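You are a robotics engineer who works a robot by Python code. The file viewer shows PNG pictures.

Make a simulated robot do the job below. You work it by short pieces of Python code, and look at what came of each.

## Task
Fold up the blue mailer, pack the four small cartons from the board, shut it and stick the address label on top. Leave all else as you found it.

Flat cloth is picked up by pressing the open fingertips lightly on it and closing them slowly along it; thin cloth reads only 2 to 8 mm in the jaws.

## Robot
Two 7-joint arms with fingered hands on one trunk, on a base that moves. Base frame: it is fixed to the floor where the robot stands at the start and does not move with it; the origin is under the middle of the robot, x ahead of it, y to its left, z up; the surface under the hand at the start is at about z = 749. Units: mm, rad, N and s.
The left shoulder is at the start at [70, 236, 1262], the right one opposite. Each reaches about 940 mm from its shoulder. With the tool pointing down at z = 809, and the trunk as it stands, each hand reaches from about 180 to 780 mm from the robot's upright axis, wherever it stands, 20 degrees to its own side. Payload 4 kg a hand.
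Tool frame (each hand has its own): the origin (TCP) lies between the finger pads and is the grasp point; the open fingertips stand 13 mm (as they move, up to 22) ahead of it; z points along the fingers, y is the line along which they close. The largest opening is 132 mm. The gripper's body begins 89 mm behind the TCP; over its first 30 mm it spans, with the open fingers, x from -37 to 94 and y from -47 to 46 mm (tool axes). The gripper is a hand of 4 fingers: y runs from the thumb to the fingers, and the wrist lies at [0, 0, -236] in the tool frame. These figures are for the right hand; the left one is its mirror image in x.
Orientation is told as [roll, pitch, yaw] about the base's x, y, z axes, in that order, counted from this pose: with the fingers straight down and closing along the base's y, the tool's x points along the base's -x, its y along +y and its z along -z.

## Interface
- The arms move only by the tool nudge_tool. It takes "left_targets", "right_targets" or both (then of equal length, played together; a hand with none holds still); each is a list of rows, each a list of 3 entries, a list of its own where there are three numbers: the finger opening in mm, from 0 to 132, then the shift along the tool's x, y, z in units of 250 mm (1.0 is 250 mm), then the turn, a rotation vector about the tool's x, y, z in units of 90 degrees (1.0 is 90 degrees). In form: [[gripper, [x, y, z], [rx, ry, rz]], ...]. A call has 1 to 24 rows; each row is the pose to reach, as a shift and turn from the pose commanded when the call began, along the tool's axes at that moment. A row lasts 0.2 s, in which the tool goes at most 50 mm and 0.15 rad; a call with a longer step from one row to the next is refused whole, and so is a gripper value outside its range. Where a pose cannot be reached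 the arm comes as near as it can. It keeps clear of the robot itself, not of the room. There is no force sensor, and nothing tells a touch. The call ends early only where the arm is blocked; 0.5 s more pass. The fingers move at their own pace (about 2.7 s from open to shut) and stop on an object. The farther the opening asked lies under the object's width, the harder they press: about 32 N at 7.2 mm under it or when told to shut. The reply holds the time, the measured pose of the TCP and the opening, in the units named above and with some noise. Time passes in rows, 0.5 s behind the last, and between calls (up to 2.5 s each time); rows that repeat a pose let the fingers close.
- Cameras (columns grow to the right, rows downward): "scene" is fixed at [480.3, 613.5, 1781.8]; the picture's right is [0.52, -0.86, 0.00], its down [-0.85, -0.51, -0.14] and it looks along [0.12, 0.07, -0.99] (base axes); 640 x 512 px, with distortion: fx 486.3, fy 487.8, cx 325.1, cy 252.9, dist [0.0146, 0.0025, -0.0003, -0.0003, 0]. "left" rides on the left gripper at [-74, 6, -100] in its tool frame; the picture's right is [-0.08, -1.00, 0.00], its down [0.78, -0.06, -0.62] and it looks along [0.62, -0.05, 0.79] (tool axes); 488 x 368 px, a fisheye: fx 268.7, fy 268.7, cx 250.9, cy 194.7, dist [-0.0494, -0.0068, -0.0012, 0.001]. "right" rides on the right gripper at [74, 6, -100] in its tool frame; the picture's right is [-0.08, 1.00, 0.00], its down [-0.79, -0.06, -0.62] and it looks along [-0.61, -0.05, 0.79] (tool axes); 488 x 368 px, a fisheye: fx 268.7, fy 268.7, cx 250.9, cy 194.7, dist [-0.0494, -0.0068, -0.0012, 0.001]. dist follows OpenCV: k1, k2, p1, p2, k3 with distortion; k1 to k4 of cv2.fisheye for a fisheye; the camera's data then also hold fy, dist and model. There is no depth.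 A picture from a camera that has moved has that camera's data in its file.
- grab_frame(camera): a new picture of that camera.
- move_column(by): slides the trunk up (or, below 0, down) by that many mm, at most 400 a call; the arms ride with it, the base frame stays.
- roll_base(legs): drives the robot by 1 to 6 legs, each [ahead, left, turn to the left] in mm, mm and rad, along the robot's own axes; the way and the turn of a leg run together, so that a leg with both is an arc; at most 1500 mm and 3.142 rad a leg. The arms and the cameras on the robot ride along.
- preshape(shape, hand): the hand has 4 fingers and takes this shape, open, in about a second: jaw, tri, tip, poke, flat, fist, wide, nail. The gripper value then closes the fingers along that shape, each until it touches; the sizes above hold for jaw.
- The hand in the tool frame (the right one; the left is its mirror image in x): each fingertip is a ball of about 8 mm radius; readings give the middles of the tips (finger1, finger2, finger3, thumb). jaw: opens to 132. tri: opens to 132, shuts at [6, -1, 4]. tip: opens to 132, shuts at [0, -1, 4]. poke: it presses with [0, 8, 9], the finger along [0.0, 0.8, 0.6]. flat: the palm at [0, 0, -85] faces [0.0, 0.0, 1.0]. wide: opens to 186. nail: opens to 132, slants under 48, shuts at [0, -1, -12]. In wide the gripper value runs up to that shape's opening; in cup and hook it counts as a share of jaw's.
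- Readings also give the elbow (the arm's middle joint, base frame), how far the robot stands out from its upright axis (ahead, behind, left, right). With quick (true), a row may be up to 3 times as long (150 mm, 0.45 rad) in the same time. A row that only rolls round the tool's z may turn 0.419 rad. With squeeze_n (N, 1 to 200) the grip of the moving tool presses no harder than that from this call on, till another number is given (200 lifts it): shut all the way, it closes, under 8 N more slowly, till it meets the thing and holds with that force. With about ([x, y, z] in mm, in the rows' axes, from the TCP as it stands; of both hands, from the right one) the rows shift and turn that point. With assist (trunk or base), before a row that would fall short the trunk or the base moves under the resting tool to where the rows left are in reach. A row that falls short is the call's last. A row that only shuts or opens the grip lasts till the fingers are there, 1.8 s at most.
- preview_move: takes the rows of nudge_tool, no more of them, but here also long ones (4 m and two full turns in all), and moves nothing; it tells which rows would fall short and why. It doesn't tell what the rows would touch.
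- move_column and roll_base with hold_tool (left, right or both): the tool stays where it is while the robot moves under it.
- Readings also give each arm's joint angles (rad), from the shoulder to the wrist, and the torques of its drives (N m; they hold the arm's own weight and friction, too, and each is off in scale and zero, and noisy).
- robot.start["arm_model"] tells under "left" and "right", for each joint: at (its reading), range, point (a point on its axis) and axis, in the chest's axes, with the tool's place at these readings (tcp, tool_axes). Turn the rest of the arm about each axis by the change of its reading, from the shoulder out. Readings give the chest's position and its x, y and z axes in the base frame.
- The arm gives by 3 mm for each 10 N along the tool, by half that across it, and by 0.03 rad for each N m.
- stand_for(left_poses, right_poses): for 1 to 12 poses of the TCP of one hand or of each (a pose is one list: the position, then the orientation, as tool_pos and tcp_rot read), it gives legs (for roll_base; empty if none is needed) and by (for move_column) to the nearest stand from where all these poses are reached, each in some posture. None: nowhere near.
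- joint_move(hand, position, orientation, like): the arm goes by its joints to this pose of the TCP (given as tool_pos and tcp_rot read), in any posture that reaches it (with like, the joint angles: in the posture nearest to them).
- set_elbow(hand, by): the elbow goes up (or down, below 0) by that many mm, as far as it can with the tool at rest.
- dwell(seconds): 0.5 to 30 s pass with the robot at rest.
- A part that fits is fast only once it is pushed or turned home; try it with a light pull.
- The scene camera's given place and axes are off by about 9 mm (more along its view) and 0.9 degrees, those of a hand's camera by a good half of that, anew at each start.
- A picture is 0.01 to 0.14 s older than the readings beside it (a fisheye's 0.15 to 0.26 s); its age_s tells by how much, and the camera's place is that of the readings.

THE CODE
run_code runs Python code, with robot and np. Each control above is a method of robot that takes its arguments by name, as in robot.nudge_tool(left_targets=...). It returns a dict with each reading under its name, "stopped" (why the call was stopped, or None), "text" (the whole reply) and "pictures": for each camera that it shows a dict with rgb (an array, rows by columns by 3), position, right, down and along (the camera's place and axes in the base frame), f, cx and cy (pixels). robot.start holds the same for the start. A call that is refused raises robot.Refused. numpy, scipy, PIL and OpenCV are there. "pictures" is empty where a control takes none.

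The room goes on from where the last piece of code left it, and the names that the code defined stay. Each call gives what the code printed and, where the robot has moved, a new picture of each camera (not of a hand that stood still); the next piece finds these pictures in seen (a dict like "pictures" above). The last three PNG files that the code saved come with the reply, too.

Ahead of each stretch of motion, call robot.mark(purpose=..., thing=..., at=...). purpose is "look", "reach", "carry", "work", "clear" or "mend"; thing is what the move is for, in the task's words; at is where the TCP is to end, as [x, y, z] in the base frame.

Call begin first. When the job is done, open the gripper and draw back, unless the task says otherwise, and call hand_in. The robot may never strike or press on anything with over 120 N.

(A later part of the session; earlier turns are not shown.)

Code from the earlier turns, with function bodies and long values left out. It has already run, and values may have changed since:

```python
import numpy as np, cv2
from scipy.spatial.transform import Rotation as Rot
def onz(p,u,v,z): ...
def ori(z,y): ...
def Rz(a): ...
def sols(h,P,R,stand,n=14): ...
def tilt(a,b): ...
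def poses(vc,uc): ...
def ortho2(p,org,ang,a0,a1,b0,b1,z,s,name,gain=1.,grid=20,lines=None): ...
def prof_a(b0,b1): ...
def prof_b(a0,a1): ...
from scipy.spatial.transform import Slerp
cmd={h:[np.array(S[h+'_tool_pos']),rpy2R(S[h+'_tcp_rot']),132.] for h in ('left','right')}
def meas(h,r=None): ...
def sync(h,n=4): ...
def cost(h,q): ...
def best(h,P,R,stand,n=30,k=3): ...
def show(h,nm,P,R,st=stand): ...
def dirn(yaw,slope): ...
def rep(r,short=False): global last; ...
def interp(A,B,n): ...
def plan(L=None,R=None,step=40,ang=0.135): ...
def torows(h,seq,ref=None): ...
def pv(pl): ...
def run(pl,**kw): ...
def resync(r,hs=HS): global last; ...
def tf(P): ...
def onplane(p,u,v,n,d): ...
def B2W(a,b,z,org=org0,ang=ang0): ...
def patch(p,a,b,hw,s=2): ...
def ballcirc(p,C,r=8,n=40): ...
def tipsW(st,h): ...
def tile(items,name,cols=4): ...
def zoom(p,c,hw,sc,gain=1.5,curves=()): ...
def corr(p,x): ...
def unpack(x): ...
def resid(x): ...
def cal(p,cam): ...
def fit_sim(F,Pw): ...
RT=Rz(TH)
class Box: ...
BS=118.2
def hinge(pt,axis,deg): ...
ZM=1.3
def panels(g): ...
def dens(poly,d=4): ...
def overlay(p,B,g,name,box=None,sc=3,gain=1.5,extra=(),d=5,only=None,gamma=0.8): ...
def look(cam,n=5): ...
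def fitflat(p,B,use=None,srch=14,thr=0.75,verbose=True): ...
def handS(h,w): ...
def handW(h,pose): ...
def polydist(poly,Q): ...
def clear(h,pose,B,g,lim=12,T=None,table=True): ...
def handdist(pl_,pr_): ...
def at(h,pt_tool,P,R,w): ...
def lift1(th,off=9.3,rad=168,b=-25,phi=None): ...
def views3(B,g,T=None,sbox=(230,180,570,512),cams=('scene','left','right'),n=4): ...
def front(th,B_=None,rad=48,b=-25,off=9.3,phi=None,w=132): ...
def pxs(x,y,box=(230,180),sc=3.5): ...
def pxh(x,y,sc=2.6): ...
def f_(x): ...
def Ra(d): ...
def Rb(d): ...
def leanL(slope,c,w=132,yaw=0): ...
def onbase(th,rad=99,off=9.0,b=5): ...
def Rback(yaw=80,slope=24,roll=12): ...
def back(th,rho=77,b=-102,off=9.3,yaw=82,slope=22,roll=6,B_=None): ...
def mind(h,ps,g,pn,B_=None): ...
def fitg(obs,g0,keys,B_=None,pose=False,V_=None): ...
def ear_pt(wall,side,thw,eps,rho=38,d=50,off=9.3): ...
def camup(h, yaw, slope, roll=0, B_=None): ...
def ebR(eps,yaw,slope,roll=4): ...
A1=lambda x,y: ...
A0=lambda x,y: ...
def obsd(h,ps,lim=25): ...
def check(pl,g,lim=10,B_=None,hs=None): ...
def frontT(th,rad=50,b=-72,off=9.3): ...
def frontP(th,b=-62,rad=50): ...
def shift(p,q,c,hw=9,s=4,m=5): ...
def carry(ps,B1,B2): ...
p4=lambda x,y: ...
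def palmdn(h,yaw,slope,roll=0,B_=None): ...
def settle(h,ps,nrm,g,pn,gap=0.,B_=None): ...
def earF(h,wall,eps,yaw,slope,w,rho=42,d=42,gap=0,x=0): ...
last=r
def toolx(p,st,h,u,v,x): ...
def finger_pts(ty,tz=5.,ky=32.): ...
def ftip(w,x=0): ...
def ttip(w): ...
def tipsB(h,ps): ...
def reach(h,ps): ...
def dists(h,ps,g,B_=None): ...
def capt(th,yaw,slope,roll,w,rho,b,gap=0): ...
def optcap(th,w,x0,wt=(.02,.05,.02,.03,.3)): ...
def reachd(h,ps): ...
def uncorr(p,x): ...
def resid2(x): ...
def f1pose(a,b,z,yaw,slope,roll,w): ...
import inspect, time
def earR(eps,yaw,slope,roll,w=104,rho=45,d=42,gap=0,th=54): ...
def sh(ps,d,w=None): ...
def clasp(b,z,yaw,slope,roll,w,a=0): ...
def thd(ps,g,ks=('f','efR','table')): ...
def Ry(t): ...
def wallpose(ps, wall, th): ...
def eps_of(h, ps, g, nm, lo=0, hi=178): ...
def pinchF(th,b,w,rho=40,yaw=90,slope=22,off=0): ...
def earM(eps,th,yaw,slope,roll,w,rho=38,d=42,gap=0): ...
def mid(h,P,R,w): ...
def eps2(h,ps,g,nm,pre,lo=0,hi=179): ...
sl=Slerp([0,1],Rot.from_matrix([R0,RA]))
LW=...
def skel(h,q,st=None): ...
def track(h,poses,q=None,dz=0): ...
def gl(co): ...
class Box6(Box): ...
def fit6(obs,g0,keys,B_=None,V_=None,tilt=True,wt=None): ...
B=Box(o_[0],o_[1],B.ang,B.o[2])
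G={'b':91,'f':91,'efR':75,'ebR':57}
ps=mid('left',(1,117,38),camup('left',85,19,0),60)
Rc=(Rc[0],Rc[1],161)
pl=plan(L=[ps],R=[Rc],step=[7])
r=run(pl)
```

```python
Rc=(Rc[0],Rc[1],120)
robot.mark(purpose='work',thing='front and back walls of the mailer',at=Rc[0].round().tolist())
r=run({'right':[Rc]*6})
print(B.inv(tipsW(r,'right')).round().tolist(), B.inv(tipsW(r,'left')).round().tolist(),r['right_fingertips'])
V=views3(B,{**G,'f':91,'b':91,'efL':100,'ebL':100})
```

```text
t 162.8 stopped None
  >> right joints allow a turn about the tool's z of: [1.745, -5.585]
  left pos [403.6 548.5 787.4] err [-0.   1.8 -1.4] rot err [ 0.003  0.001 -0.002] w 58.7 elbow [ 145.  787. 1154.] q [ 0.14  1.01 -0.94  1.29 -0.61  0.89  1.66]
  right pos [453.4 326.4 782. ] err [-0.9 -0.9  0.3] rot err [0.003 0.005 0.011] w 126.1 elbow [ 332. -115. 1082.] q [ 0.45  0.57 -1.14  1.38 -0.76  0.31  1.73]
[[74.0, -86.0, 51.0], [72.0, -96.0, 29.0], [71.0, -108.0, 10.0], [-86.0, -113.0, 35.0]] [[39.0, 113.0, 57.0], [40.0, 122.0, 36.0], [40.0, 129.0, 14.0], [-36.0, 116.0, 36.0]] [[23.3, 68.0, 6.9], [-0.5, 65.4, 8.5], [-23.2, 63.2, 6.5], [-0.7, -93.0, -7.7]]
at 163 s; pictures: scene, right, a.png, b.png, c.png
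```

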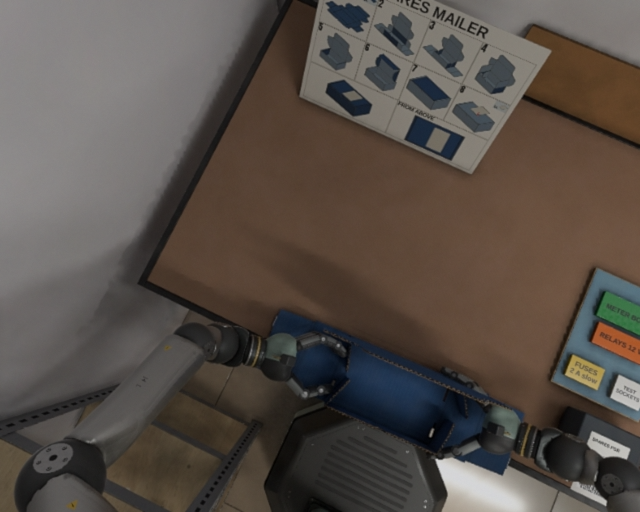

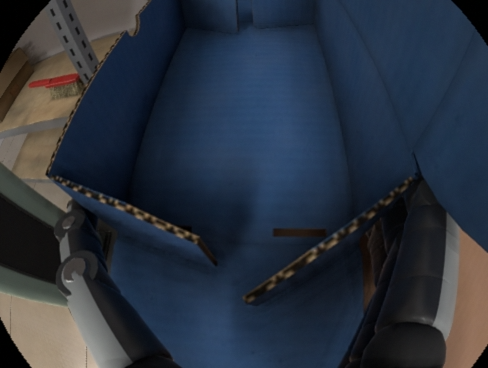

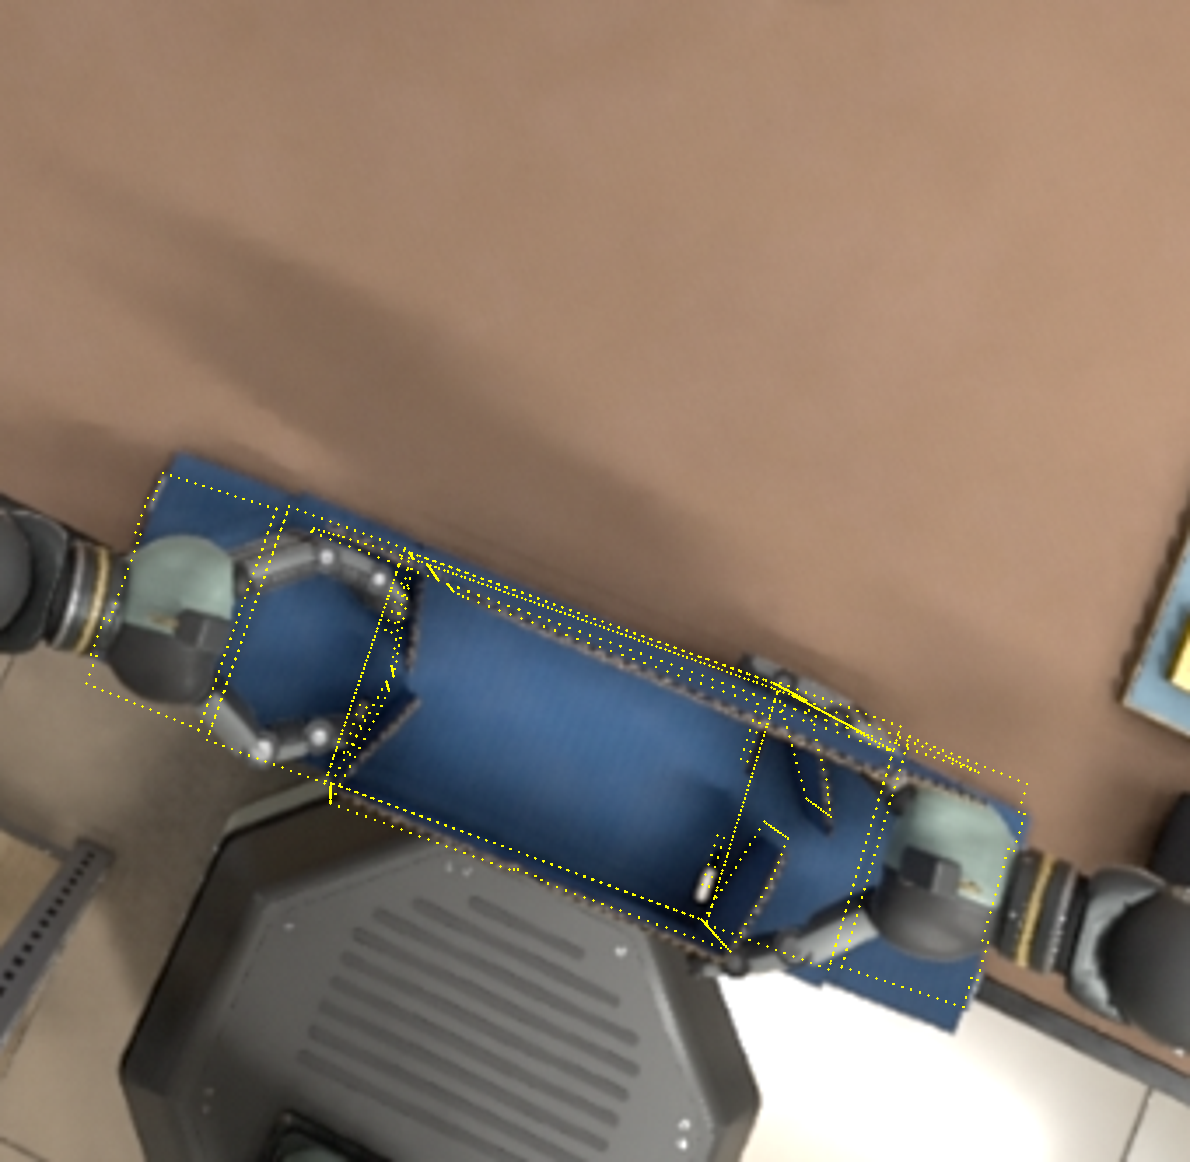

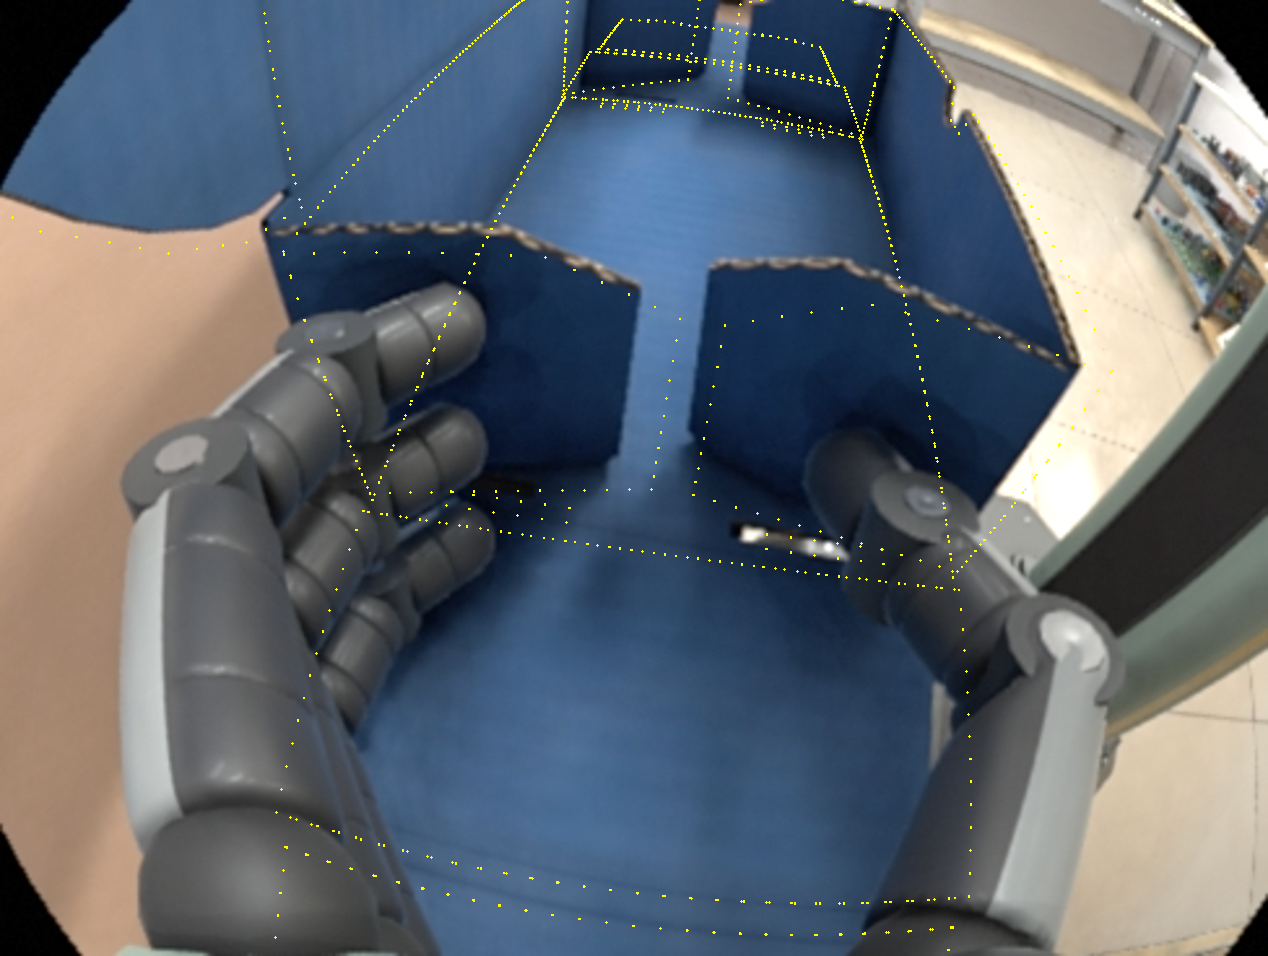

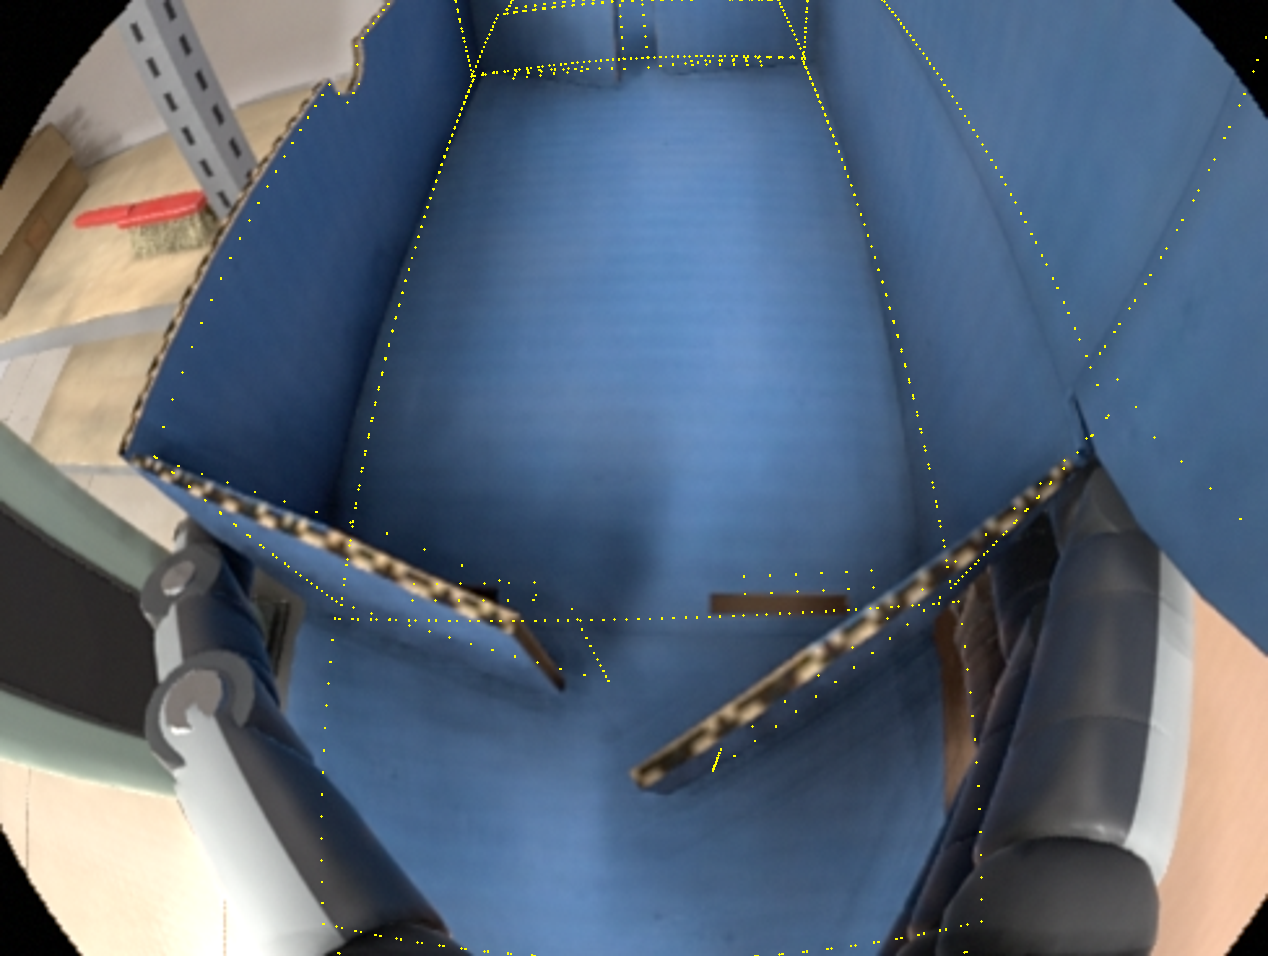

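```python
ob=[('left','efL',4,pxh(1078,364)),('left','ebL',4,pxh(266,230)),('left','efL',2,pxh(712,265)),('left','ebL',2,pxh(639,287)),('left','efL',1,pxh(691,437)),('left','ebL',1,pxh(619,456)),('left','slot1L',None,pxh(797,543)),
('right','slot0R',None,pxh(779,603)),('right','f',7,pxh(123,453)),('right','b',3,pxh(1082,457)),('right','ebR',2,pxh(637,775)),('right','efR',2,pxh(517,625)),('right','efR',1,pxh(562,688)),
('scene','iL',2,pxs(178,452)),('scene','iR',11,pxs(955,1032)),('scene','oL',2,pxs(301,493)),('scene','oR',3,pxs(822,987))]
G2,B2=fit6(ob,{**G,'efL':105,'ebL':100},['f','b','efL','ebL','efR','ebR'])
G3,B3=fit6(ob,{**G,'efL':105,'ebL':100},['f','b','efL','ebL','efR','ebR'],tilt=False)
B=Box(B3.o[0],B3.o[1],B3.ang,B.o[2]); G=G3
print('box',(RT.T@B.o).round(1),np.degrees(B.ang)-5.18, B.inv(tipsW(last,'right')).round().tolist())
for b_ in (118,192,235,272,275): 
    e0=RT.T@B.p(0,b_,0); print(b_,'table edge at a=',round((432.5-e0[0])/np.cos(B.ang-np.radians(5.18)),1))
V=views3(B,G)
```

```text
{'b': 91.5, 'f': 91.2, 'efR': 75.0, 'ebR': 57.6, 'efL': 112.2, 'ebL': 104.2} shift [ 0.2 -2.6  0.7] rot [ 0.05  0.34 -3.63] 
res [ 1.1 -0.3  2.  -0.5  1.4  0.5  1.8 -0.9 -0.2  0.7  2.1  0.5  0.2 -0.5
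  0.6  0.5  2.8 -2.9  0.3  0.8  1.8 -1.1 -0.8 -0.3  2.7  0.9  3.4 -1.2
 -1.6  2.   3.8 -0.8 -1.6  1. ]
{'b': 91.1, 'f': 91.2, 'efR': 75.2, 'ebR': 57.7, 'efL': 112.6, 'ebL': 104.3} shift [ 0.2 -2.8  0. ] rot [ 0.    0.   -3.64] 
res [ 0.5  1.6  2.1 -0.1  2.1  1.3  1.6 -0.7 -0.   0.9  2.   0.4 -0.3  0.1
  0.6  1.   3.5 -1.4  0.3  1.4  1.8 -1.1 -1.  -0.3  3.   0.9  3.7 -1.1
 -1.8  1.8  4.  -0.8 -1.7  0.8]
box [463.4 384.5 749.3] 2.552478394771904 [[79.0, -79.0, 51.0], [78.0, -88.0, 29.0], [77.0, -101.0, 10.0], [-79.0, -116.0, 35.0]]
118 table edge at a= -25.6
192 table edge at a= -22.3
235 table edge at a= -20.4
272 table edge at a= -18.8
275 table edge at a= -18.6
at 163 s; pictures: a.png, b.png, c.png
```

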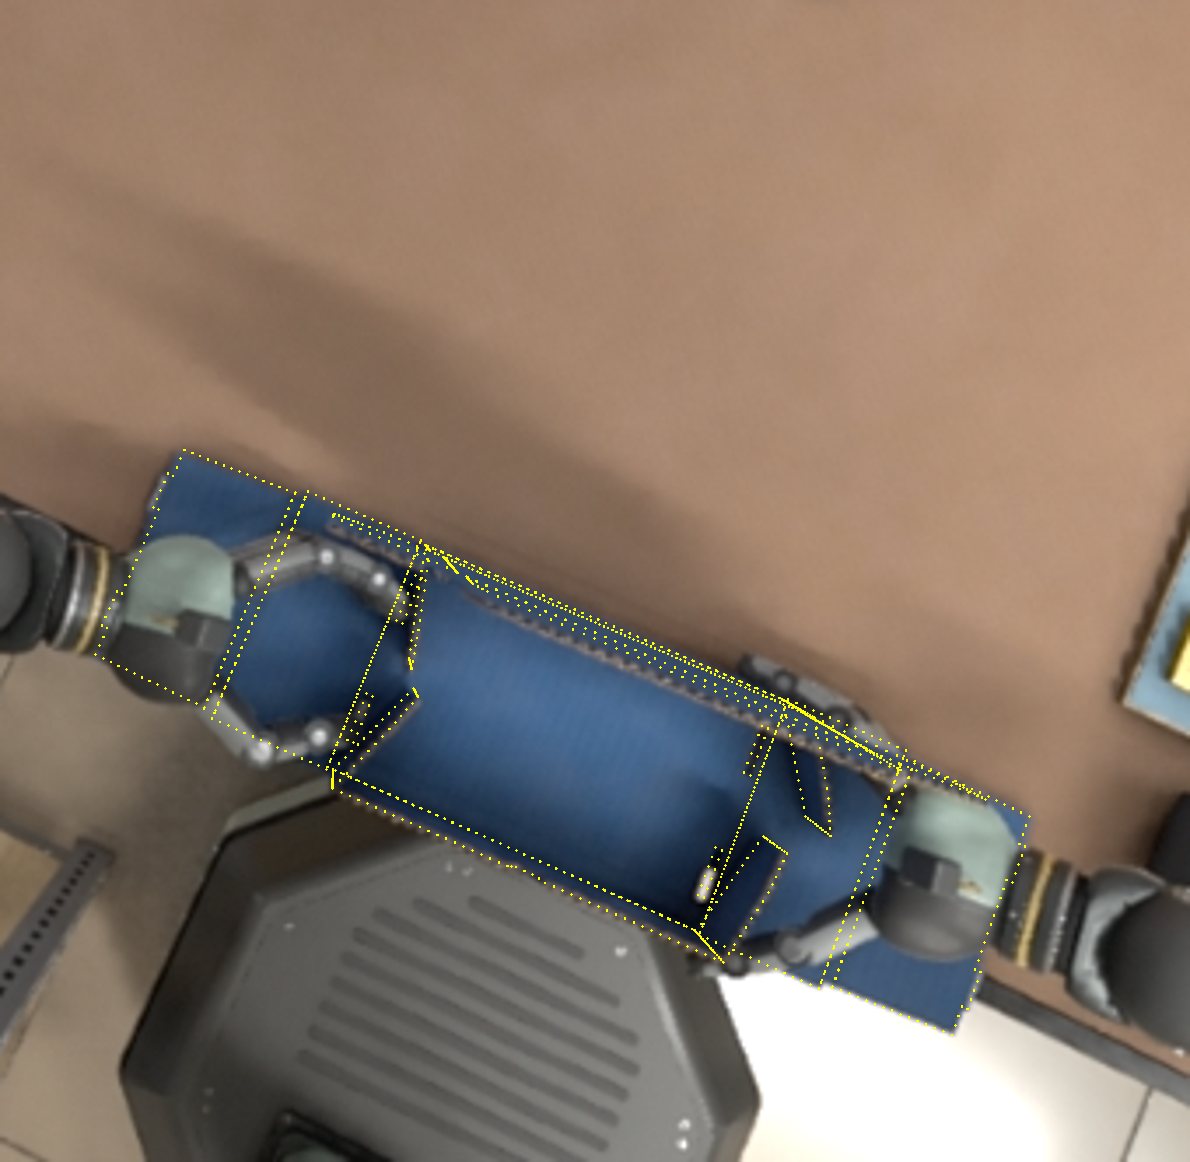

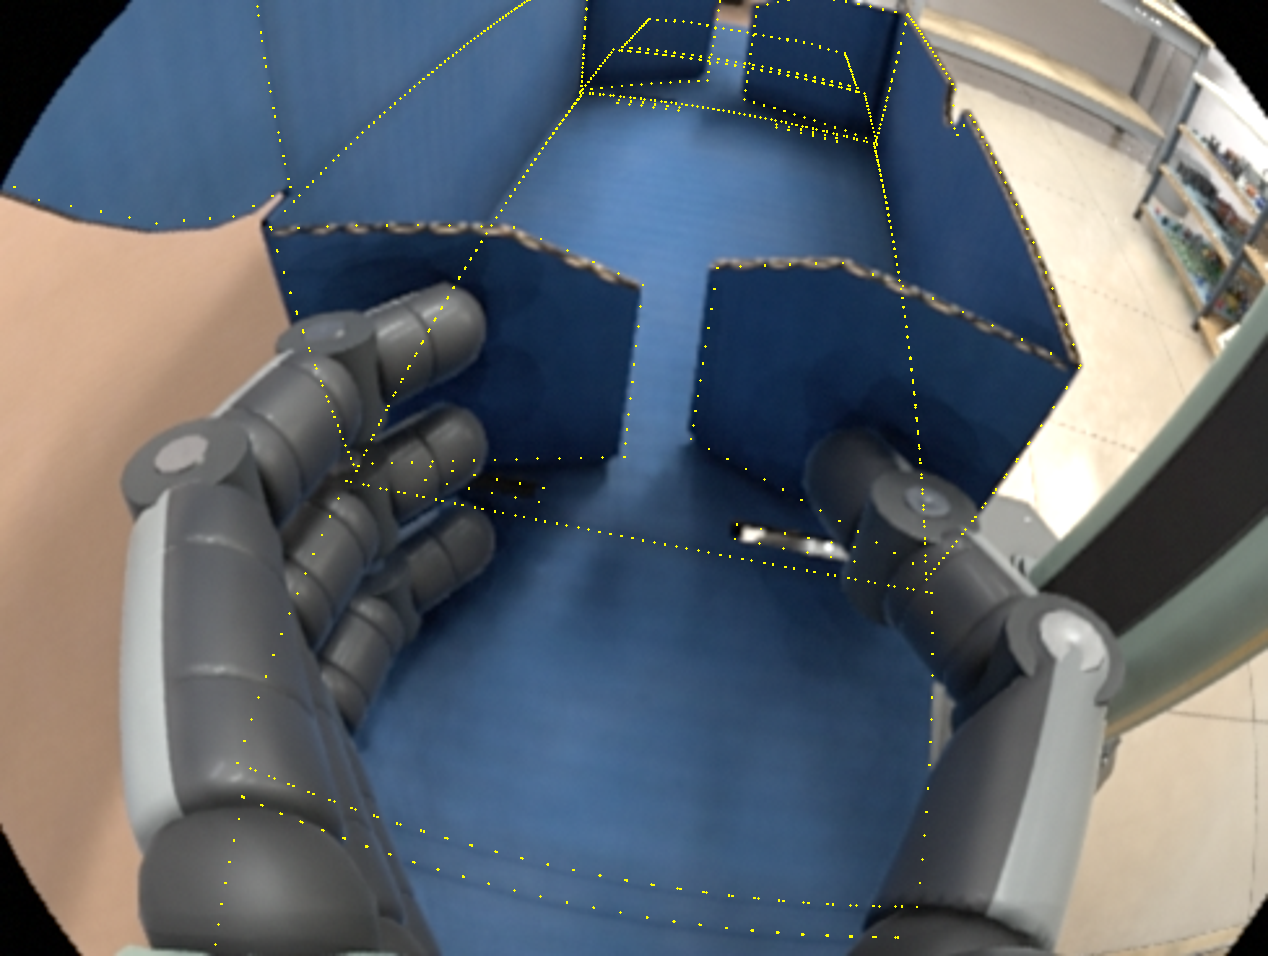

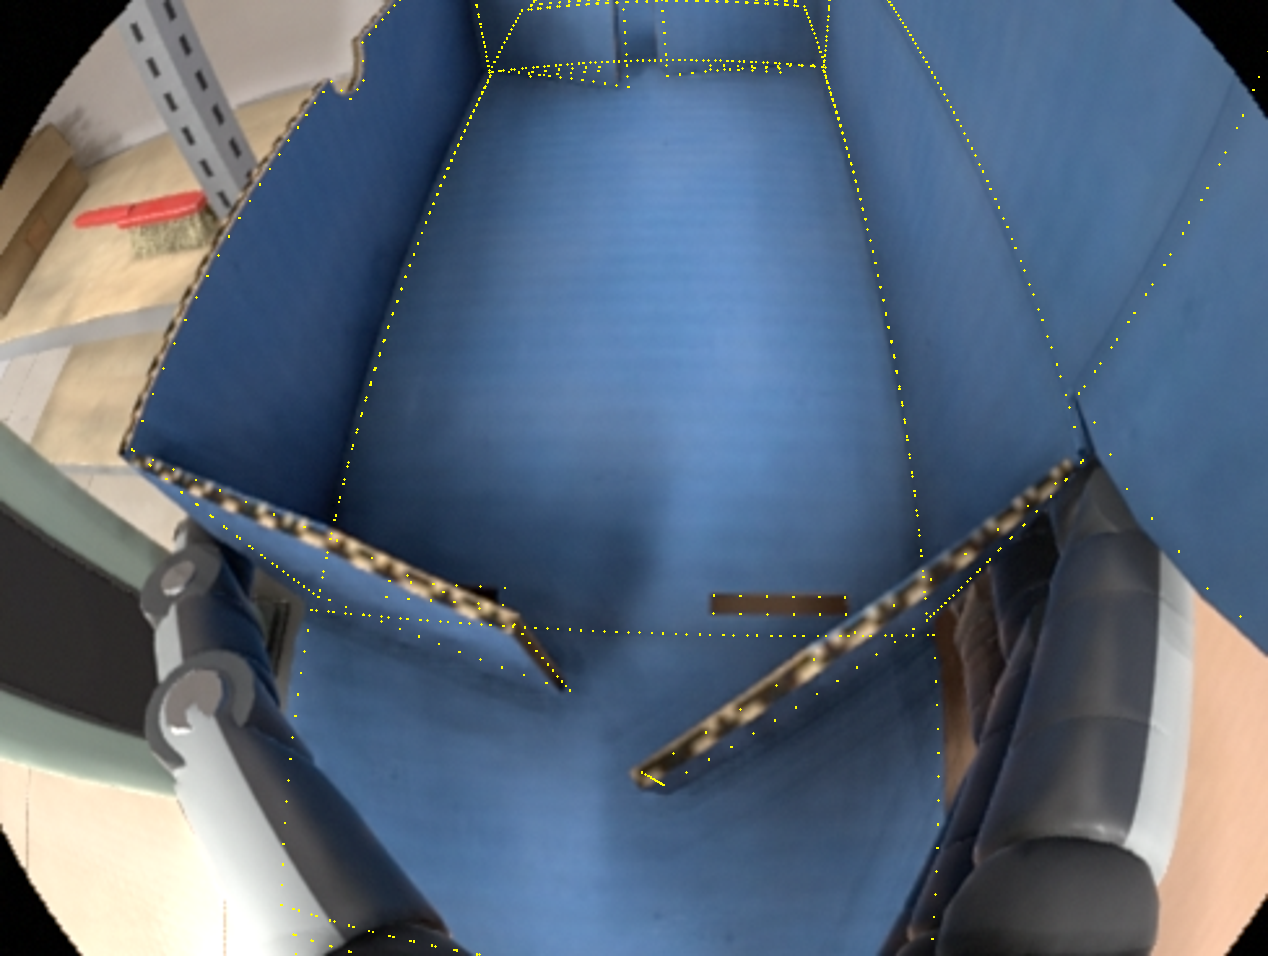

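```python
def chain2(th,psi,s=None):
    s=psi/2 if s is None else s
    u=lambda t:np.stack([np.cos(np.radians(t)),np.sin(np.radians(t))],-1)
    p0=np.array([BS,ZM])+0*u(th); p1=p0+74.3*u(th); p2=p1+6.8*u(th+s); p3=p2+73.5*u(th+psi); return p0,p1,p2,p3
def segd(P,a,b):
    d=b-a; t=np.clip(((P[None]-a[:,None])*d[:,None]).sum(-1)/(d*d).sum(-1)[:,None],0,1); v=P[None]-a[:,None]-t[...,None]*d[:,None]
    return np.linalg.norm(v,axis=-1),t
def simside(h,poses,st=(0.,0.),kr=0.5,thmax=90):
    out=[]; sg=1 if h=='left' else -1; prev=None
    for ps in poses:
        for sub in (interp(prev,ps,4) if prev is not None else [ps]):
            n,C,r_=handW(h,sub); Q=B.inv(C); m=np.abs(Q[:,0])<70; P=Q[m][:,1:]*[sg,1]; rr=r_[m]
            for it in range(3):
                T_,S_=np.meshgrid(np.clip(st[0]+np.arange(-4,4.1,.5),0,thmax),np.clip(st[1]+np.arange(-6,6.1,.75),0,182)); T_,S_=T_.ravel(),S_.ravel()
                p0,p1,p2,p3=chain2(T_,S_); d1,t1=segd(P,p0,p1); d3,t3=segd(P,p2,p3)
                pen=np.maximum(0,rr+1.3-np.minimum(d1,d3)); En=T_**2+kr*S_**2+3000*(pen**2).sum(1); k=En.argmin(); st=(T_[k],S_[k])
        g1=(d1[k]-rr-1.3); g3=(d3[k]-rr-1.3); nn=np.array(n)[m]
        out.append((st[0],st[1],str(nn[g3.argmin()]),round(float(g3.min()),1),round(float(t3[k][g3.argmin()]*73.5)),str(nn[g1.argmin()]),round(float(g1.min()),1))); prev=ps
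    return out
def sideP(h,a,b,z,sig,w,yaw=90): return at(h,ftip(w),B.p(a,b*(1 if h=='left' else -1),z),palmdn(h,yaw,sig),w)
TL=[(-58,300,-13,38,100,80),(-58,264,-4,38,100,80),(-56,252,24,38,100,80),(-48,235,54,38,100,82),(-36,211,82,40,90,85),(-22,182,101,44,60,88),(-10,152,112,50,30,90),(-5,124,114,58,30,90)]
TF=[(-4,100,108,65,30,90),(-4,85,95,70,30,90),(-4,83,70,76,30,90),(-4,83,45,84,30,90),(-4,83,24,90,30,90)]
PL=[sideP('left',*t) for t in TL+TF]
for kr in (0.5,0.8):
    for t,o_ in zip(TL+TF,simside('left',PL,kr=kr)): print(t[1:4],o_)
    print()
for t,ps in zip(TL+TF,PL): print(t[1:3],tipsB('left',ps)['thtip'],clear('left',ps,B,{**G,'oL':90,'sL':45,'iL':45} if t in TF else G,lim=14),reach('left',ps)[:2])
```

```text
(300, -13, 38) (np.float64(0.0), np.float64(0.0), 'f2tip', 21.4, 74, 'f2tip', 99.1)
(264, -4, 38) (np.float64(4.5), np.float64(3.75), 'f2', 0.1, 74, 'f2tip', 63.3)
(252, 24, 38) (np.float64(13.0), np.float64(11.25), 'f2', 0.1, 74, 'f2tip', 52.4)
(235, 54, 38) (np.float64(20.5), np.float64(22.5), 'f2', 0.1, 70, 'f2tip', 44.9)
(211, 82, 40) (np.float64(1.0), np.float64(0.75), 'thtip', 0.3, 74, 'f1tip', 71.8)
(182, 101, 44) (np.float64(0.0), np.float64(0.0), 'thtip', 35.0, 38, 'thtip', 53.4)
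(152, 112, 50) (np.float64(0.0), np.float64(0.0), 'thtip', 71.9, 0, 'thtip', 71.3)
(124, 114, 58) (np.float64(0.0), np.float64(0.0), 'thtip', 85.2, 0, 'thtip', 78.8)
(100, 108, 65) (np.float64(0.0), np.float64(0.0), 'thtip', 94.1, 0, 'thtip', 78.0)
(85, 95, 70) (np.float64(0.0), np.float64(0.0), 'thtip', 94.9, 0, 'thtip', 68.9)
(83, 70, 76) (np.float64(0.0), np.float64(0.0), 'th', 81.2, 0, 'thtip', 48.8)
(83, 45, 84) (np.float64(0.0), np.float64(0.0), 'th', 69.6, 0, 'thtip', 30.4)
(83, 24, 90) (np.float64(0.0), np.float64(0.0), 'th', 62.0, 0, 'thtip', 14.4)

(300, -13, 38) (np.float64(0.0), np.float64(0.0), 'f2tip', 21.4, 74, 'f2tip', 99.1)
(264, -4, 38) (np.float64(4.5), np.float64(3.75), 'f2', 0.1, 74, 'f2tip', 63.3)
(252, 24, 38) (np.float64(14.5), np.float64(8.25), 'f2', 0.1, 74, 'f2tip', 52.7)
(235, 54, 38) (np.float64(23.5), np.float64(16.5), 'f2', 0.1, 69, 'f2tip', 44.6)
(211, 82, 40) (np.float64(1.0), np.float64(0.75), 'thtip', 0.3, 74, 'f1tip', 71.8)
(182, 101, 44) (np.float64(0.0), np.float64(0.0), 'thtip', 35.0, 38, 'thtip', 53.4)
(152, 112, 50) (np.float64(0.0), np.float64(0.0), 'thtip', 71.9, 0, 'thtip', 71.3)
(124, 114, 58) (np.float64(0.0), np.float64(0.0), 'thtip', 85.2, 0, 'thtip', 78.8)
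(100, 108, 65) (np.float64(0.0), np.float64(0.0), 'thtip', 94.1, 0, 'thtip', 78.0)
(85, 95, 70) (np.float64(0.0), np.float64(0.0), 'thtip', 94.9, 0, 'thtip', 68.9)
(83, 70, 76) (np.float64(0.0), np.float64(0.0), 'th', 81.2, 0, 'thtip', 48.8)
(83, 45, 84) (np.float64(0.0), np.float64(0.0), 'th', 69.6, 0, 'thtip', 30.4)
(83, 24, 90) (np.float64(0.0), np.float64(0.0), 'th', 62.0, 0, 'thtip', 14.4)

(300, -13) [-71.0, 372.0, -105.0] f3tip/table:10 f3/table:11 (684, 0.0)
(264, -4) [-71.0, 336.0, -96.0] f2/iL:-9 f3/iL:-9 f2tip/iL:-4 f3tip/iL:-4 f1/iL:6 f1tip/iL:6 f3tip/table:8 (653, 0.0)
(252, 24) [-69.0, 324.0, -68.0] f2tip/iL:13 f3tip/iL:13 (627, 0.0003)
(235, 54) [-58.0, 308.0, -38.0]  (602, 0.0002)
(211, 82) [-42.0, 281.0, -0.0] thtip/iL:-3 th/iL:1 (564, 0.0001)
(182, 101) [-24.0, 237.0, 46.0]  (515, 0.0001)
(152, 112) [-10.0, 189.0, 82.0]  (462, 0.0)
(124, 114) [-5.0, 165.0, 89.0]  (416, 0.0)
(100, 108) [-4.0, 144.0, 89.0]  (385, 0.0)
(85, 95) [-4.0, 130.0, 80.0] thtip/oL:4 thtip/sL:4 f1tip/iL:5 f2tip/iL:5 f3tip/iL:5 thtip/iL:8 th/oL:8 (372, 0.0)
(83, 70) [-4.0, 130.0, 59.0] f1/iL:-9 f2/iL:-9 f3/iL:-9 f1tip/iL:1 f2tip/iL:1 f3tip/iL:1 thtip/oL:2 (373, 0.0003)
(83, 45) [-4.0, 131.0, 41.0] f1/iL:-9 f2/iL:-9 f3/iL:-9 f2tip/efL:-2 f2/efL:0 thtip/oL:3 f1tip/efL:3 (376, 0.0)
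(83, 24) [-4.0, 131.0, 25.0] f1/iL:-7 f2/iL:-7 f3/iL:-7 f2tip/efL:-2 f2/efL:1 f1tip/efL:3 thtip/oL:3 (387, 0.0)
at 163 s; pictures: none, as the robot has not moved
```

```python
def tipon(th,psi,rho):
    p=chain2(np.array(float(th)),np.array(float(psi)))[2]; t=np.radians(th+psi); return p+rho*np.array([np.cos(t),np.sin(t)])+9.3*np.array([np.sin(t),-np.cos(t)])
TL=[(-58,300,-13,38,100,80),(-58,262,-6,38,100,80)]
for (th,psi,rho,a,sig,w,yaw) in [(9,8,52,-57,38,100,80),(18,15,48,-54,38,100,81),(30,24,46,-44,38,100,83),(43,34,44,-32,40,85,86),(56,43,42,-18,45,55,89),(70,52,40,-8,52,30,90),(80,58,38,-4,60,30,90)]:
    p_=tipon(th,psi,rho); TL.append((a,round(p_[0]),round(p_[1]),sig,w,yaw))
print(TL)
TF=[(-4,88,98,68,30,90),(-4,83,88,72,30,90),(-4,83,68,77,30,90),(-4,83,45,84,30,90),(-4,83,24,90,30,90)]
PL=[sideP('left',*t) for t in TL+TF]
R_=[simside('left',PL,kr=kr) for kr in (0.35,0.5,0.9)]
for i,t in enumerate(TL+TF): print(t[1:4],' | '.join('%.0f %.0f %s %.0f r%d %s %.0f'%o_[i] for o_ in R_))
for t,ps in zip(TL,PL): print(t[1:3],tipsB('left',ps)['thtip'],[x_ for x_ in clear('left',ps,B,G,lim=14).split() if 'L:' not in x_ or 'wL' in x_],reach('left',ps)[:2])
```

```text
[(-58, 300, -13, 38, 100, 80), (-58, 262, -6, 38, 100, 80), (-57, 251, 21, 38, 100, 80), (-54, 240, 46, 38, 100, 81), (-44, 222, 75, 38, 100, 83), (-32, 195, 99, 40, 85, 86), (-18, 164, 112, 45, 55, 89), (-8, 130, 117, 52, 30, 90), (-4, 107, 113, 60, 30, 90)]
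(300, -13, 38) 0 0 f2tip 21 r74 f2tip 99 | 0 0 f2tip 21 r74 f2tip 99 | 0 0 f2tip 21 r74 f2tip 99
(262, -6, 38) 4 6 f2 0 r74 f2tip 61 | 5 3 f2 0 r74 f2tip 62 | 5 3 f2 0 r74 f2tip 62
(251, 21, 38) 11 14 f2 0 r72 f2tip 51 | 12 10 f2 0 r72 f2tip 51 | 14 8 f2 0 r72 f2tip 51
(240, 46, 38) 16 23 f2 0 r71 f2tip 46 | 20 17 f2 0 r70 f2tip 46 | 22 11 f2 0 r70 f2tip 46
(222, 75, 38) 0 0 thtip 20 r74 f1tip 69 | 0 0 thtip 20 r74 f1tip 69 | 4 0 thtip 27 r74 f1tip 65
(195, 99, 40) 0 0 thtip 10 r63 thtip 63 | 0 0 thtip 10 r63 thtip 63 | 0 0 thtip 10 r63 thtip 63
(164, 112, 45) 0 0 thtip 50 r17 thtip 55 | 0 0 thtip 50 r17 thtip 55 | 0 0 thtip 50 r17 thtip 55
(130, 117, 52) 0 0 thtip 83 r0 thtip 78 | 0 0 thtip 83 r0 thtip 78 | 0 0 thtip 83 r0 thtip 78
(107, 113, 60) 0 0 thtip 92 r0 thtip 79 | 0 0 thtip 92 r0 thtip 79 | 0 0 thtip 92 r0 thtip 79
(88, 98, 68) 0 0 thtip 94 r0 thtip 70 | 0 0 thtip 94 r0 thtip 70 | 0 0 thtip 94 r0 thtip 70
(83, 88, 72) 0 0 thtip 92 r0 thtip 64 | 0 0 thtip 92 r0 thtip 64 | 0 0 thtip 92 r0 thtip 64
(83, 68, 77) 0 0 th 80 r0 thtip 48 | 0 0 th 80 r0 thtip 48 | 0 0 th 80 r0 thtip 48
(83, 45, 84) 0 0 th 70 r0 thtip 30 | 0 0 th 70 r0 thtip 30 | 0 0 th 70 r0 thtip 30
(83, 24, 90) 0 0 th 62 r0 thtip 14 | 0 0 th 62 r0 thtip 14 | 0 0 th 62 r0 thtip 14
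(300, -13) [-71.0, 372.0, -105.0] ['f3tip/table:10', 'f3/table:11'] (684, 0.0)
(262, -6) [-71.0, 334.0, -98.0] ['f3tip/table:8'] (653, 0.0)
(251, 21) [-70.0, 323.0, -71.0] [] (628, 0.0003)
(240, 46) [-65.0, 313.0, -46.0] [] (606, 0.0002)
(222, 75) [-53.0, 295.0, -17.0] [] (583, 0.0001)
(195, 99) [-37.0, 262.0, 21.0] [] (545, 0.0001)
(164, 112) [-19.0, 216.0, 61.0] [] (495, 0.0001)
(130, 117) [-8.0, 168.0, 88.0] [] (440, 0.0)
(107, 113) [-4.0, 149.0, 90.0] [] (402, 0.0)
at 163 s; pictures: none, as the robot has not moved
```

```python
def simside(h,poses,st=(0.,0.),kr=0.5,thmax=90,ns=14):
    out=[]; sg=1 if h=='left' else -1; prev=None
    for ps in poses:
        for sub in (interp(prev,ps,ns) if prev is not None else [ps]):
            n,C,r_=handW(h,sub); Q=B.inv(C); m=(np.abs(Q[:,0])<70)&np.array([x_[0] in 'ft' or x_=='palm' for x_ in n]); P=Q[m][:,1:]*[sg,1]; rr=r_[m]
            if not m.any(): continue
            for it in range(4):
                T_,S_=np.meshgrid(np.clip(st[0]+np.arange(-1.5,1.6,.25),0,thmax),np.clip(st[1]+np.arange(-3,3.1,.5),0,182)); T_,S_=T_.ravel(),S_.ravel()
                p0,p1,p2,p3=chain2(T_,S_); d1,t1=segd(P,p0,p1); d3,t3=segd(P,p2,p3)
                pen=np.maximum(0,rr+1.3-np.minimum(d1,d3)); En=T_**2+kr*S_**2+1000*(pen**2).sum(1); k=En.argmin(); st=(T_[k],S_[k])
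        g1=(d1[k]-rr-1.3); g3=(d3[k]-rr-1.3); nn=np.array(n)[m]
        out.append((st[0],st[1],str(nn[g3.argmin()]),round(float(g3.min()),1),round(float(t3[k][g3.argmin()]*73.5)),str(nn[g1.argmin()]),round(float(g1.min()),1))); prev=ps
    return out
R_=[simside('left',PL,kr=kr) for kr in (0.35,0.5,0.9)]
for i,t in enumerate(TL+TF): print(t[1:4],' | '.join('%.0f %.0f %s %.0f r%d %s %.0f'%o_[i] for o_ in R_))
```

```text
(300, -13, 38) 0 0 f2tip 21 r74 f2tip 99 | 0 0 f2tip 21 r74 f2tip 99 | 0 0 f2tip 21 r74 f2tip 99
(262, -6, 38) 4 6 f2 0 r74 f2tip 61 | 4 4 f2 0 r74 f2tip 62 | 5 3 f2 0 r74 f2tip 62
(251, 21, 38) 10 15 f2 0 r73 f2tip 51 | 12 12 f2 0 r72 f2tip 51 | 14 8 f2 0 r72 f2tip 51
(240, 46, 38) 16 24 f2 0 r71 f2tip 46 | 19 19 f2 0 r70 f2tip 46 | 22 12 f2 0 r70 f2tip 46
(222, 75, 38) 28 32 f1tip -0 r45 f1tip 43 | 31 24 f1tip 0 r44 f1tip 42 | 35 15 f1tip 0 r43 f1tip 42
(195, 99, 40) 36 51 f1tip 0 r49 f1tip 47 | 42 37 f1tip -0 r44 f1tip 42 | 49 22 f1tip -0 r42 f1tip 40
(164, 112, 45) 35 79 f1tip -0 r63 thtip 32 | 52 52 f1tip 0 r45 f2tip 43 | 63 26 f1tip -0 r38 f1tip 37
(130, 117, 52) 55 46 thtip -0 r18 thtip 18 | 50 83 f2tip -0 r62 thtip 21 | 78 32 f2tip -0 r35 thtip 28
(107, 113, 60) 71 32 thtip -0 r9 thtip 10 | 36 102 thtip -0 r47 thtip 44 | 89 36 f3tip -0 r31 thtip 24
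(88, 98, 68) 86 14 thtip -0 r0 thtip 1 | 25 125 thtip 0 r67 thtip 57 | 90 74 f3tip 0 r30 thtip 6
(83, 88, 72) 89 0 thtip 3 r0 thtip -0 | 22 132 thtip -0 r69 thtip 54 | 89 94 f1tip 0 r31 thtip 0
(83, 68, 77) 87 0 palm -2 r74 thtip -0 | 10 146 thtip -0 r72 thtip 45 | 87 126 f1tip -0 r33 thtip -0
(83, 45, 84) 90 0 palm -8 r65 thtip 3 | 0 160 thtip 0 r70 thtip 30 | 85 149 f2tip 0 r47 thtip -0
(83, 24, 90) 73 50 palm -9 r67 thtip -4 | 0 173 thtip -0 r64 thtip 14 | 81 160 f3tip -0 r66 thtip -0
at 163 s; pictures: none, as the robot has not moved
```

```python
TL=[(-58,300,-13,38,100,80),(-58,262,-6,38,100,80),(-57,251,21,37,100,80),(-54,239,45,35,96,81),(-44,219,70,31,82,83),(-32,190,91,26,66,86),(-18,158,103,23,50,89),(-8,130,107,25,38,90)]
TF=[(-4,106,105,36,36,90),(-4,88,96,50,36,90),(-4,80,83,62,36,90),(-4,76,62,74,36,90),(-4,75.5,42,84,36,90),(-4,75.5,27,90,36,90)]
PL=[sideP('left',*t) for t in TL+TF]
R_=[simside('left',PL,kr=kr) for kr in (0.25,0.5,0.9)]
for i,t in enumerate(TL+TF): print(t[1:4],' | '.join('%.0f %.0f %s %.0f r%d %s %.0f'%o_[i] for o_ in R_))
for t,ps in zip(TL+TF,PL): print(t[1:3],tipsB('left',ps)['thtip'],[x_ for x_ in clear('left',ps,B,{**G,'oL':-60},lim=16).split() if 'oL' not in x_],reach('left',ps)[:2])
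```

```text
(300, -13, 38) 0 0 f2tip 21 r74 f2tip 99 | 0 0 f2tip 21 r74 f2tip 99 | 0 0 f2tip 21 r74 f2tip 99
(262, -6, 38) 3 6 f2 0 r74 f2tip 61 | 4 4 f2 0 r74 f2tip 62 | 5 3 f2 0 r74 f2tip 62
(251, 21, 37) 9 18 f2 0 r73 f2tip 51 | 12 12 f2 0 r73 f2tip 51 | 14 8 f2 0 r72 f2tip 51
(239, 45, 35) 14 28 f2 0 r71 f2tip 46 | 19 18 f2 0 r69 f2tip 45 | 22 12 f2 0 r69 f2tip 45
(219, 70, 31) 24 43 f1tip 0 r41 f1tip 40 | 32 22 f1tip -0 r38 f1tip 36 | 34 15 f1 -0 r62 f1tip 36
(190, 91, 26) 27 73 f1tip -0 r49 thtip 38 | 46 34 f1tip -0 r33 f1tip 32 | 51 17 f1tip -0 r32 f1tip 30
(158, 103, 23) 37 86 f1tip 0 r54 thtip -0 | 61 43 f1tip -0 r29 f1tip 28 | 67 24 f1tip -0 r27 f1tip 26
(130, 107, 25) 65 70 f3tip 0 r36 thtip -0 | 66 69 f3tip -0 r35 thtip 1 | 82 24 f3tip -0 r24 thtip 19
(106, 105, 36) 80 70 f1tip 0 r32 thtip -0 | 80 70 f1tip 0 r32 thtip -0 | 90 44 f1tip 0 r23 thtip 11
(88, 96, 50) 88 82 f2tip -0 r32 thtip -0 | 88 82 f2tip -0 r32 thtip -0 | 90 78 f2tip -0 r29 thtip 2
(80, 83, 62) 89 102 f2tip 0 r33 thtip -0 | 89 102 f2tip 0 r33 thtip -0 | 89 102 f2tip 0 r33 thtip -0
(76, 62, 74) 89 128 f1tip -0 r40 thtip -0 | 89 128 f1tip -0 r40 thtip -0 | 89 128 f1tip -0 r40 thtip -0
(75.5, 42, 84) 87 145 f1tip 0 r53 thtip -0 | 87 145 f1tip 0 r53 thtip -0 | 87 144 f1tip -0 r53 thtip -0
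(75.5, 27, 90) 86 153 f1tip 0 r65 thtip -0 | 86 153 f1tip 0 r65 thtip -0 | 86 153 f1tip 0 r65 thtip -0
(300, -13) [-71.0, 372.0, -105.0] ['f3tip/table:10', 'f3/table:11'] (684, 0.0)
(262, -6) [-71.0, 334.0, -98.0] ['f3tip/table:8', 'f3/table:9'] (653, 0.0)
(251, 21) [-69.0, 322.0, -73.0] [] (633, 0.0003)
(239, 45) [-64.0, 304.0, -48.0] [] (619, 0.0002)
(219, 70) [-50.0, 271.0, -15.0] [] (610, 0.0001)
(190, 91) [-35.0, 228.0, 16.0] ['thtip/table:13', 'th/table:14'] (605, 0.0)
(158, 103) [-18.0, 185.0, 41.0] [] (598, 0.0)
(130, 107) [-8.0, 155.0, 57.0] [] (572, 0.0)
(106, 105) [-4.0, 139.0, 62.0] [] (511, 0.0)
(88, 96) [-4.0, 130.0, 62.0] [] (446, 0.0)
(80, 83) [-4.0, 128.0, 59.0] ['f1tip/efL:13'] (404, 0.0)
(76, 62) [-4.0, 128.0, 48.0] ['f2tip/efL:5', 'f2/efL:9', 'f1tip/efL:10', 'f1/efL:12', 'f2tip/ebL:15', 'f3tip/ebL:16'] (382, 0.0002)
(75.5, 42) [-4.0, 129.0, 37.0] ['f2tip/efL:5', 'f2/efL:7', 'f1tip/efL:10', 'f1/efL:13', 'f2tip/ebL:15'] (378, 0.0)
(75.5, 27) [-4.0, 130.0, 28.0] ['f2tip/efL:5', 'f2/efL:8', 'f1tip/efL:10', 'f1/efL:13', 'f2tip/ebL:15'] (385, 0.0)
at 163 s; pictures: none, as the robot has not moved
```

```python
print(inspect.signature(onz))
for uv in ((255,425),(160,378)):
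    P_=np.array(onz(V['scene'],uv,0)).reshape(-1); print(P_.round(),(RT.T@P_).round())
Ra=cmd['left'][1]; Rb=PL[0][1]; sl=Slerp([0,1],Rot.from_matrix([Ra,Rb])); print(np.degrees(Rot.from_matrix(Rb@Ra.T).magnitude()),B.inv(PL[0][0]).round())
LW=[(B.p(-8,175,48),Ra,62),(B.p(-35,250,72),sl(0.4).as_matrix(),85),(B.p(-66,325,35),sl(0.8).as_matrix(),100),(B.p(-66,338,-25),Rb,100),PL[0]]
pl=plan(L=LW,step=[25,40,40,35,30]); print(len(pl['left']))
check(pl,G,lim=14)
print(robot.preview_move(left_targets=torows('left',pl['left']))['text'])
for q,e,S_ in track('left',pl['left']+PL[1:])[::2]: print(q.round(2),round(e,4),S_[3:6].round().tolist())
```

```text
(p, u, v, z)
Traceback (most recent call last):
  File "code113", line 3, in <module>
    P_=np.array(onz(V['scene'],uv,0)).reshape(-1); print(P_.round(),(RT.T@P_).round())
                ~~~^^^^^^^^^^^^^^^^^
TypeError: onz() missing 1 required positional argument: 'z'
at 163 s; pictures: none, as the robot has not moved
```

```python
for uv in ((255,425),(160,378)):
    P_=np.array(onz(V['scene'],*uv,0)).reshape(-1); print(P_.round(),(RT.T@P_).round())
Ra=cmd['left'][1]; Rb=PL[0][1]; sl=Slerp([0,1],Rot.from_matrix([Ra,Rb])); print(np.degrees(Rot.from_matrix(Rb@Ra.T).magnitude()),B.inv(PL[0][0]).round())
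LW=[(B.p(-8,175,48),Ra,62),(B.p(-35,250,72),sl(0.4).as_matrix(),85),(B.p(-66,325,35),sl(0.8).as_matrix(),100),(B.p(-66,338,-25),Rb,100),PL[0]]
pl=plan(L=LW,step=[25,40,40,35,30]); print(len(pl['left']))
check(pl,G,lim=14)
print(robot.preview_move(left_targets=torows('left',pl['left']))['text'])
for q,e,S_ in track('left',pl['left']+PL[1:])[::2]: print(q.round(2),round(e,4),S_[3:6].round().tolist())
```

```text
[ 36. 643.   0.] [ 94. 637.   0.]
[  -2. 1022.    0.] [  90. 1018.    0.]
90.92830170224147 [-65. 339. -56.]
18
0 L: f3tip/oL:8 f3/oL:10 f3tip/table:11 f3/table:12 
1 L: f3tip/oL:11 f3/oL:13 f3tip/table:14 
16 L: f3tip/table:11 f3/table:12 
17 L: f3tip/table:10 f3/table:11 
every row is in reach
left fingertips at the last pose, as now bent (base frame): [[305.0, 719.0, 718.0], [327.0, 727.0, 720.0], [348.0, 734.0, 720.0], [312.0, 773.0, 661.0]]
[ 0.16  1.03 -0.96  1.26 -0.63  0.93  1.65] 0.0 [[214.0, 773.0, 1157.0], [397.0, 766.0, 943.0], [407.0, 744.0, 869.0]]
[ 0.19  1.06 -1.    1.2  -0.66  1.02  1.61] 0.0 [[218.0, 779.0, 1167.0], [398.0, 794.0, 951.0], [404.0, 778.0, 874.0]]
[ 0.25  1.14 -1.1   1.22 -0.63  1.04  1.39] 0.0 [[221.0, 794.0, 1193.0], [395.0, 816.0, 972.0], [401.0, 805.0, 895.0]]
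[ 0.31  1.22 -1.2   1.26 -0.59  1.05  1.17] 0.0 [[219.0, 806.0, 1218.0], [389.0, 836.0, 994.0], [394.0, 830.0, 916.0]]
[ 0.36  1.27 -1.3   1.24 -0.56  1.06  0.92] 0.0 [[219.0, 811.0, 1232.0], [379.0, 855.0, 1004.0], [384.0, 854.0, 926.0]]
[ 0.4   1.28 -1.4   1.19 -0.51  1.07  0.68] 0.0 [[220.0, 813.0, 1236.0], [365.0, 872.0, 1001.0], [369.0, 876.0, 923.0]]
[ 0.4   1.28 -1.47  1.14 -0.41  1.08  0.46] 0.0 [[217.0, 813.0, 1236.0], [345.0, 888.0, 997.0], [352.0, 898.0, 919.0]]
[ 0.38  1.19 -1.51  1.   -0.3   1.08  0.3 ] 0.0 [[224.0, 800.0, 1208.0], [336.0, 886.0, 963.0], [346.0, 900.0, 887.0]]
[ 0.36  1.08 -1.54  0.83 -0.23  1.13  0.22] 0.0001 [[233.0, 780.0, 1174.0], [331.0, 882.0, 930.0], [342.0, 902.0, 855.0]]
[ 0.33  1.09 -1.49  0.95 -0.23  1.01  0.22] 0.0 [[228.0, 782.0, 1175.0], [332.0, 854.0, 923.0], [345.0, 864.0, 846.0]]
[ 0.33  1.23 -1.44  1.2  -0.25  0.95  0.25] 0.0 [[216.0, 805.0, 1216.0], [337.0, 845.0, 964.0], [353.0, 846.0, 887.0]]
[ 0.45  1.23 -1.46  1.33 -0.36  1.01  0.23] 0.0 [[231.0, 807.0, 1225.0], [380.0, 814.0, 986.0], [396.0, 806.0, 909.0]]
[ 0.56  1.21 -1.45  1.47 -0.45  0.89  0.26] 0.0 [[248.0, 803.0, 1226.0], [423.0, 763.0, 1008.0], [439.0, 744.0, 934.0]]
[ 0.68  1.26 -1.43  1.85 -0.62  0.22  0.43] 0.0 [[252.0, 811.0, 1251.0], [439.0, 684.0, 1082.0], [448.0, 647.0, 1014.0]]
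[ 0.79  1.09 -1.46  1.97 -0.92 -0.32  0.68] 0.0 [[299.0, 784.0, 1223.0], [466.0, 591.0, 1102.0], [452.0, 552.0, 1036.0]]
[ 0.84  0.87 -1.52  1.9  -1.18 -0.59  0.93] 0.0001 [[351.0, 735.0, 1188.0], [489.0, 513.0, 1083.0], [455.0, 486.0, 1018.0]]
at 163 s; pictures: scene
```

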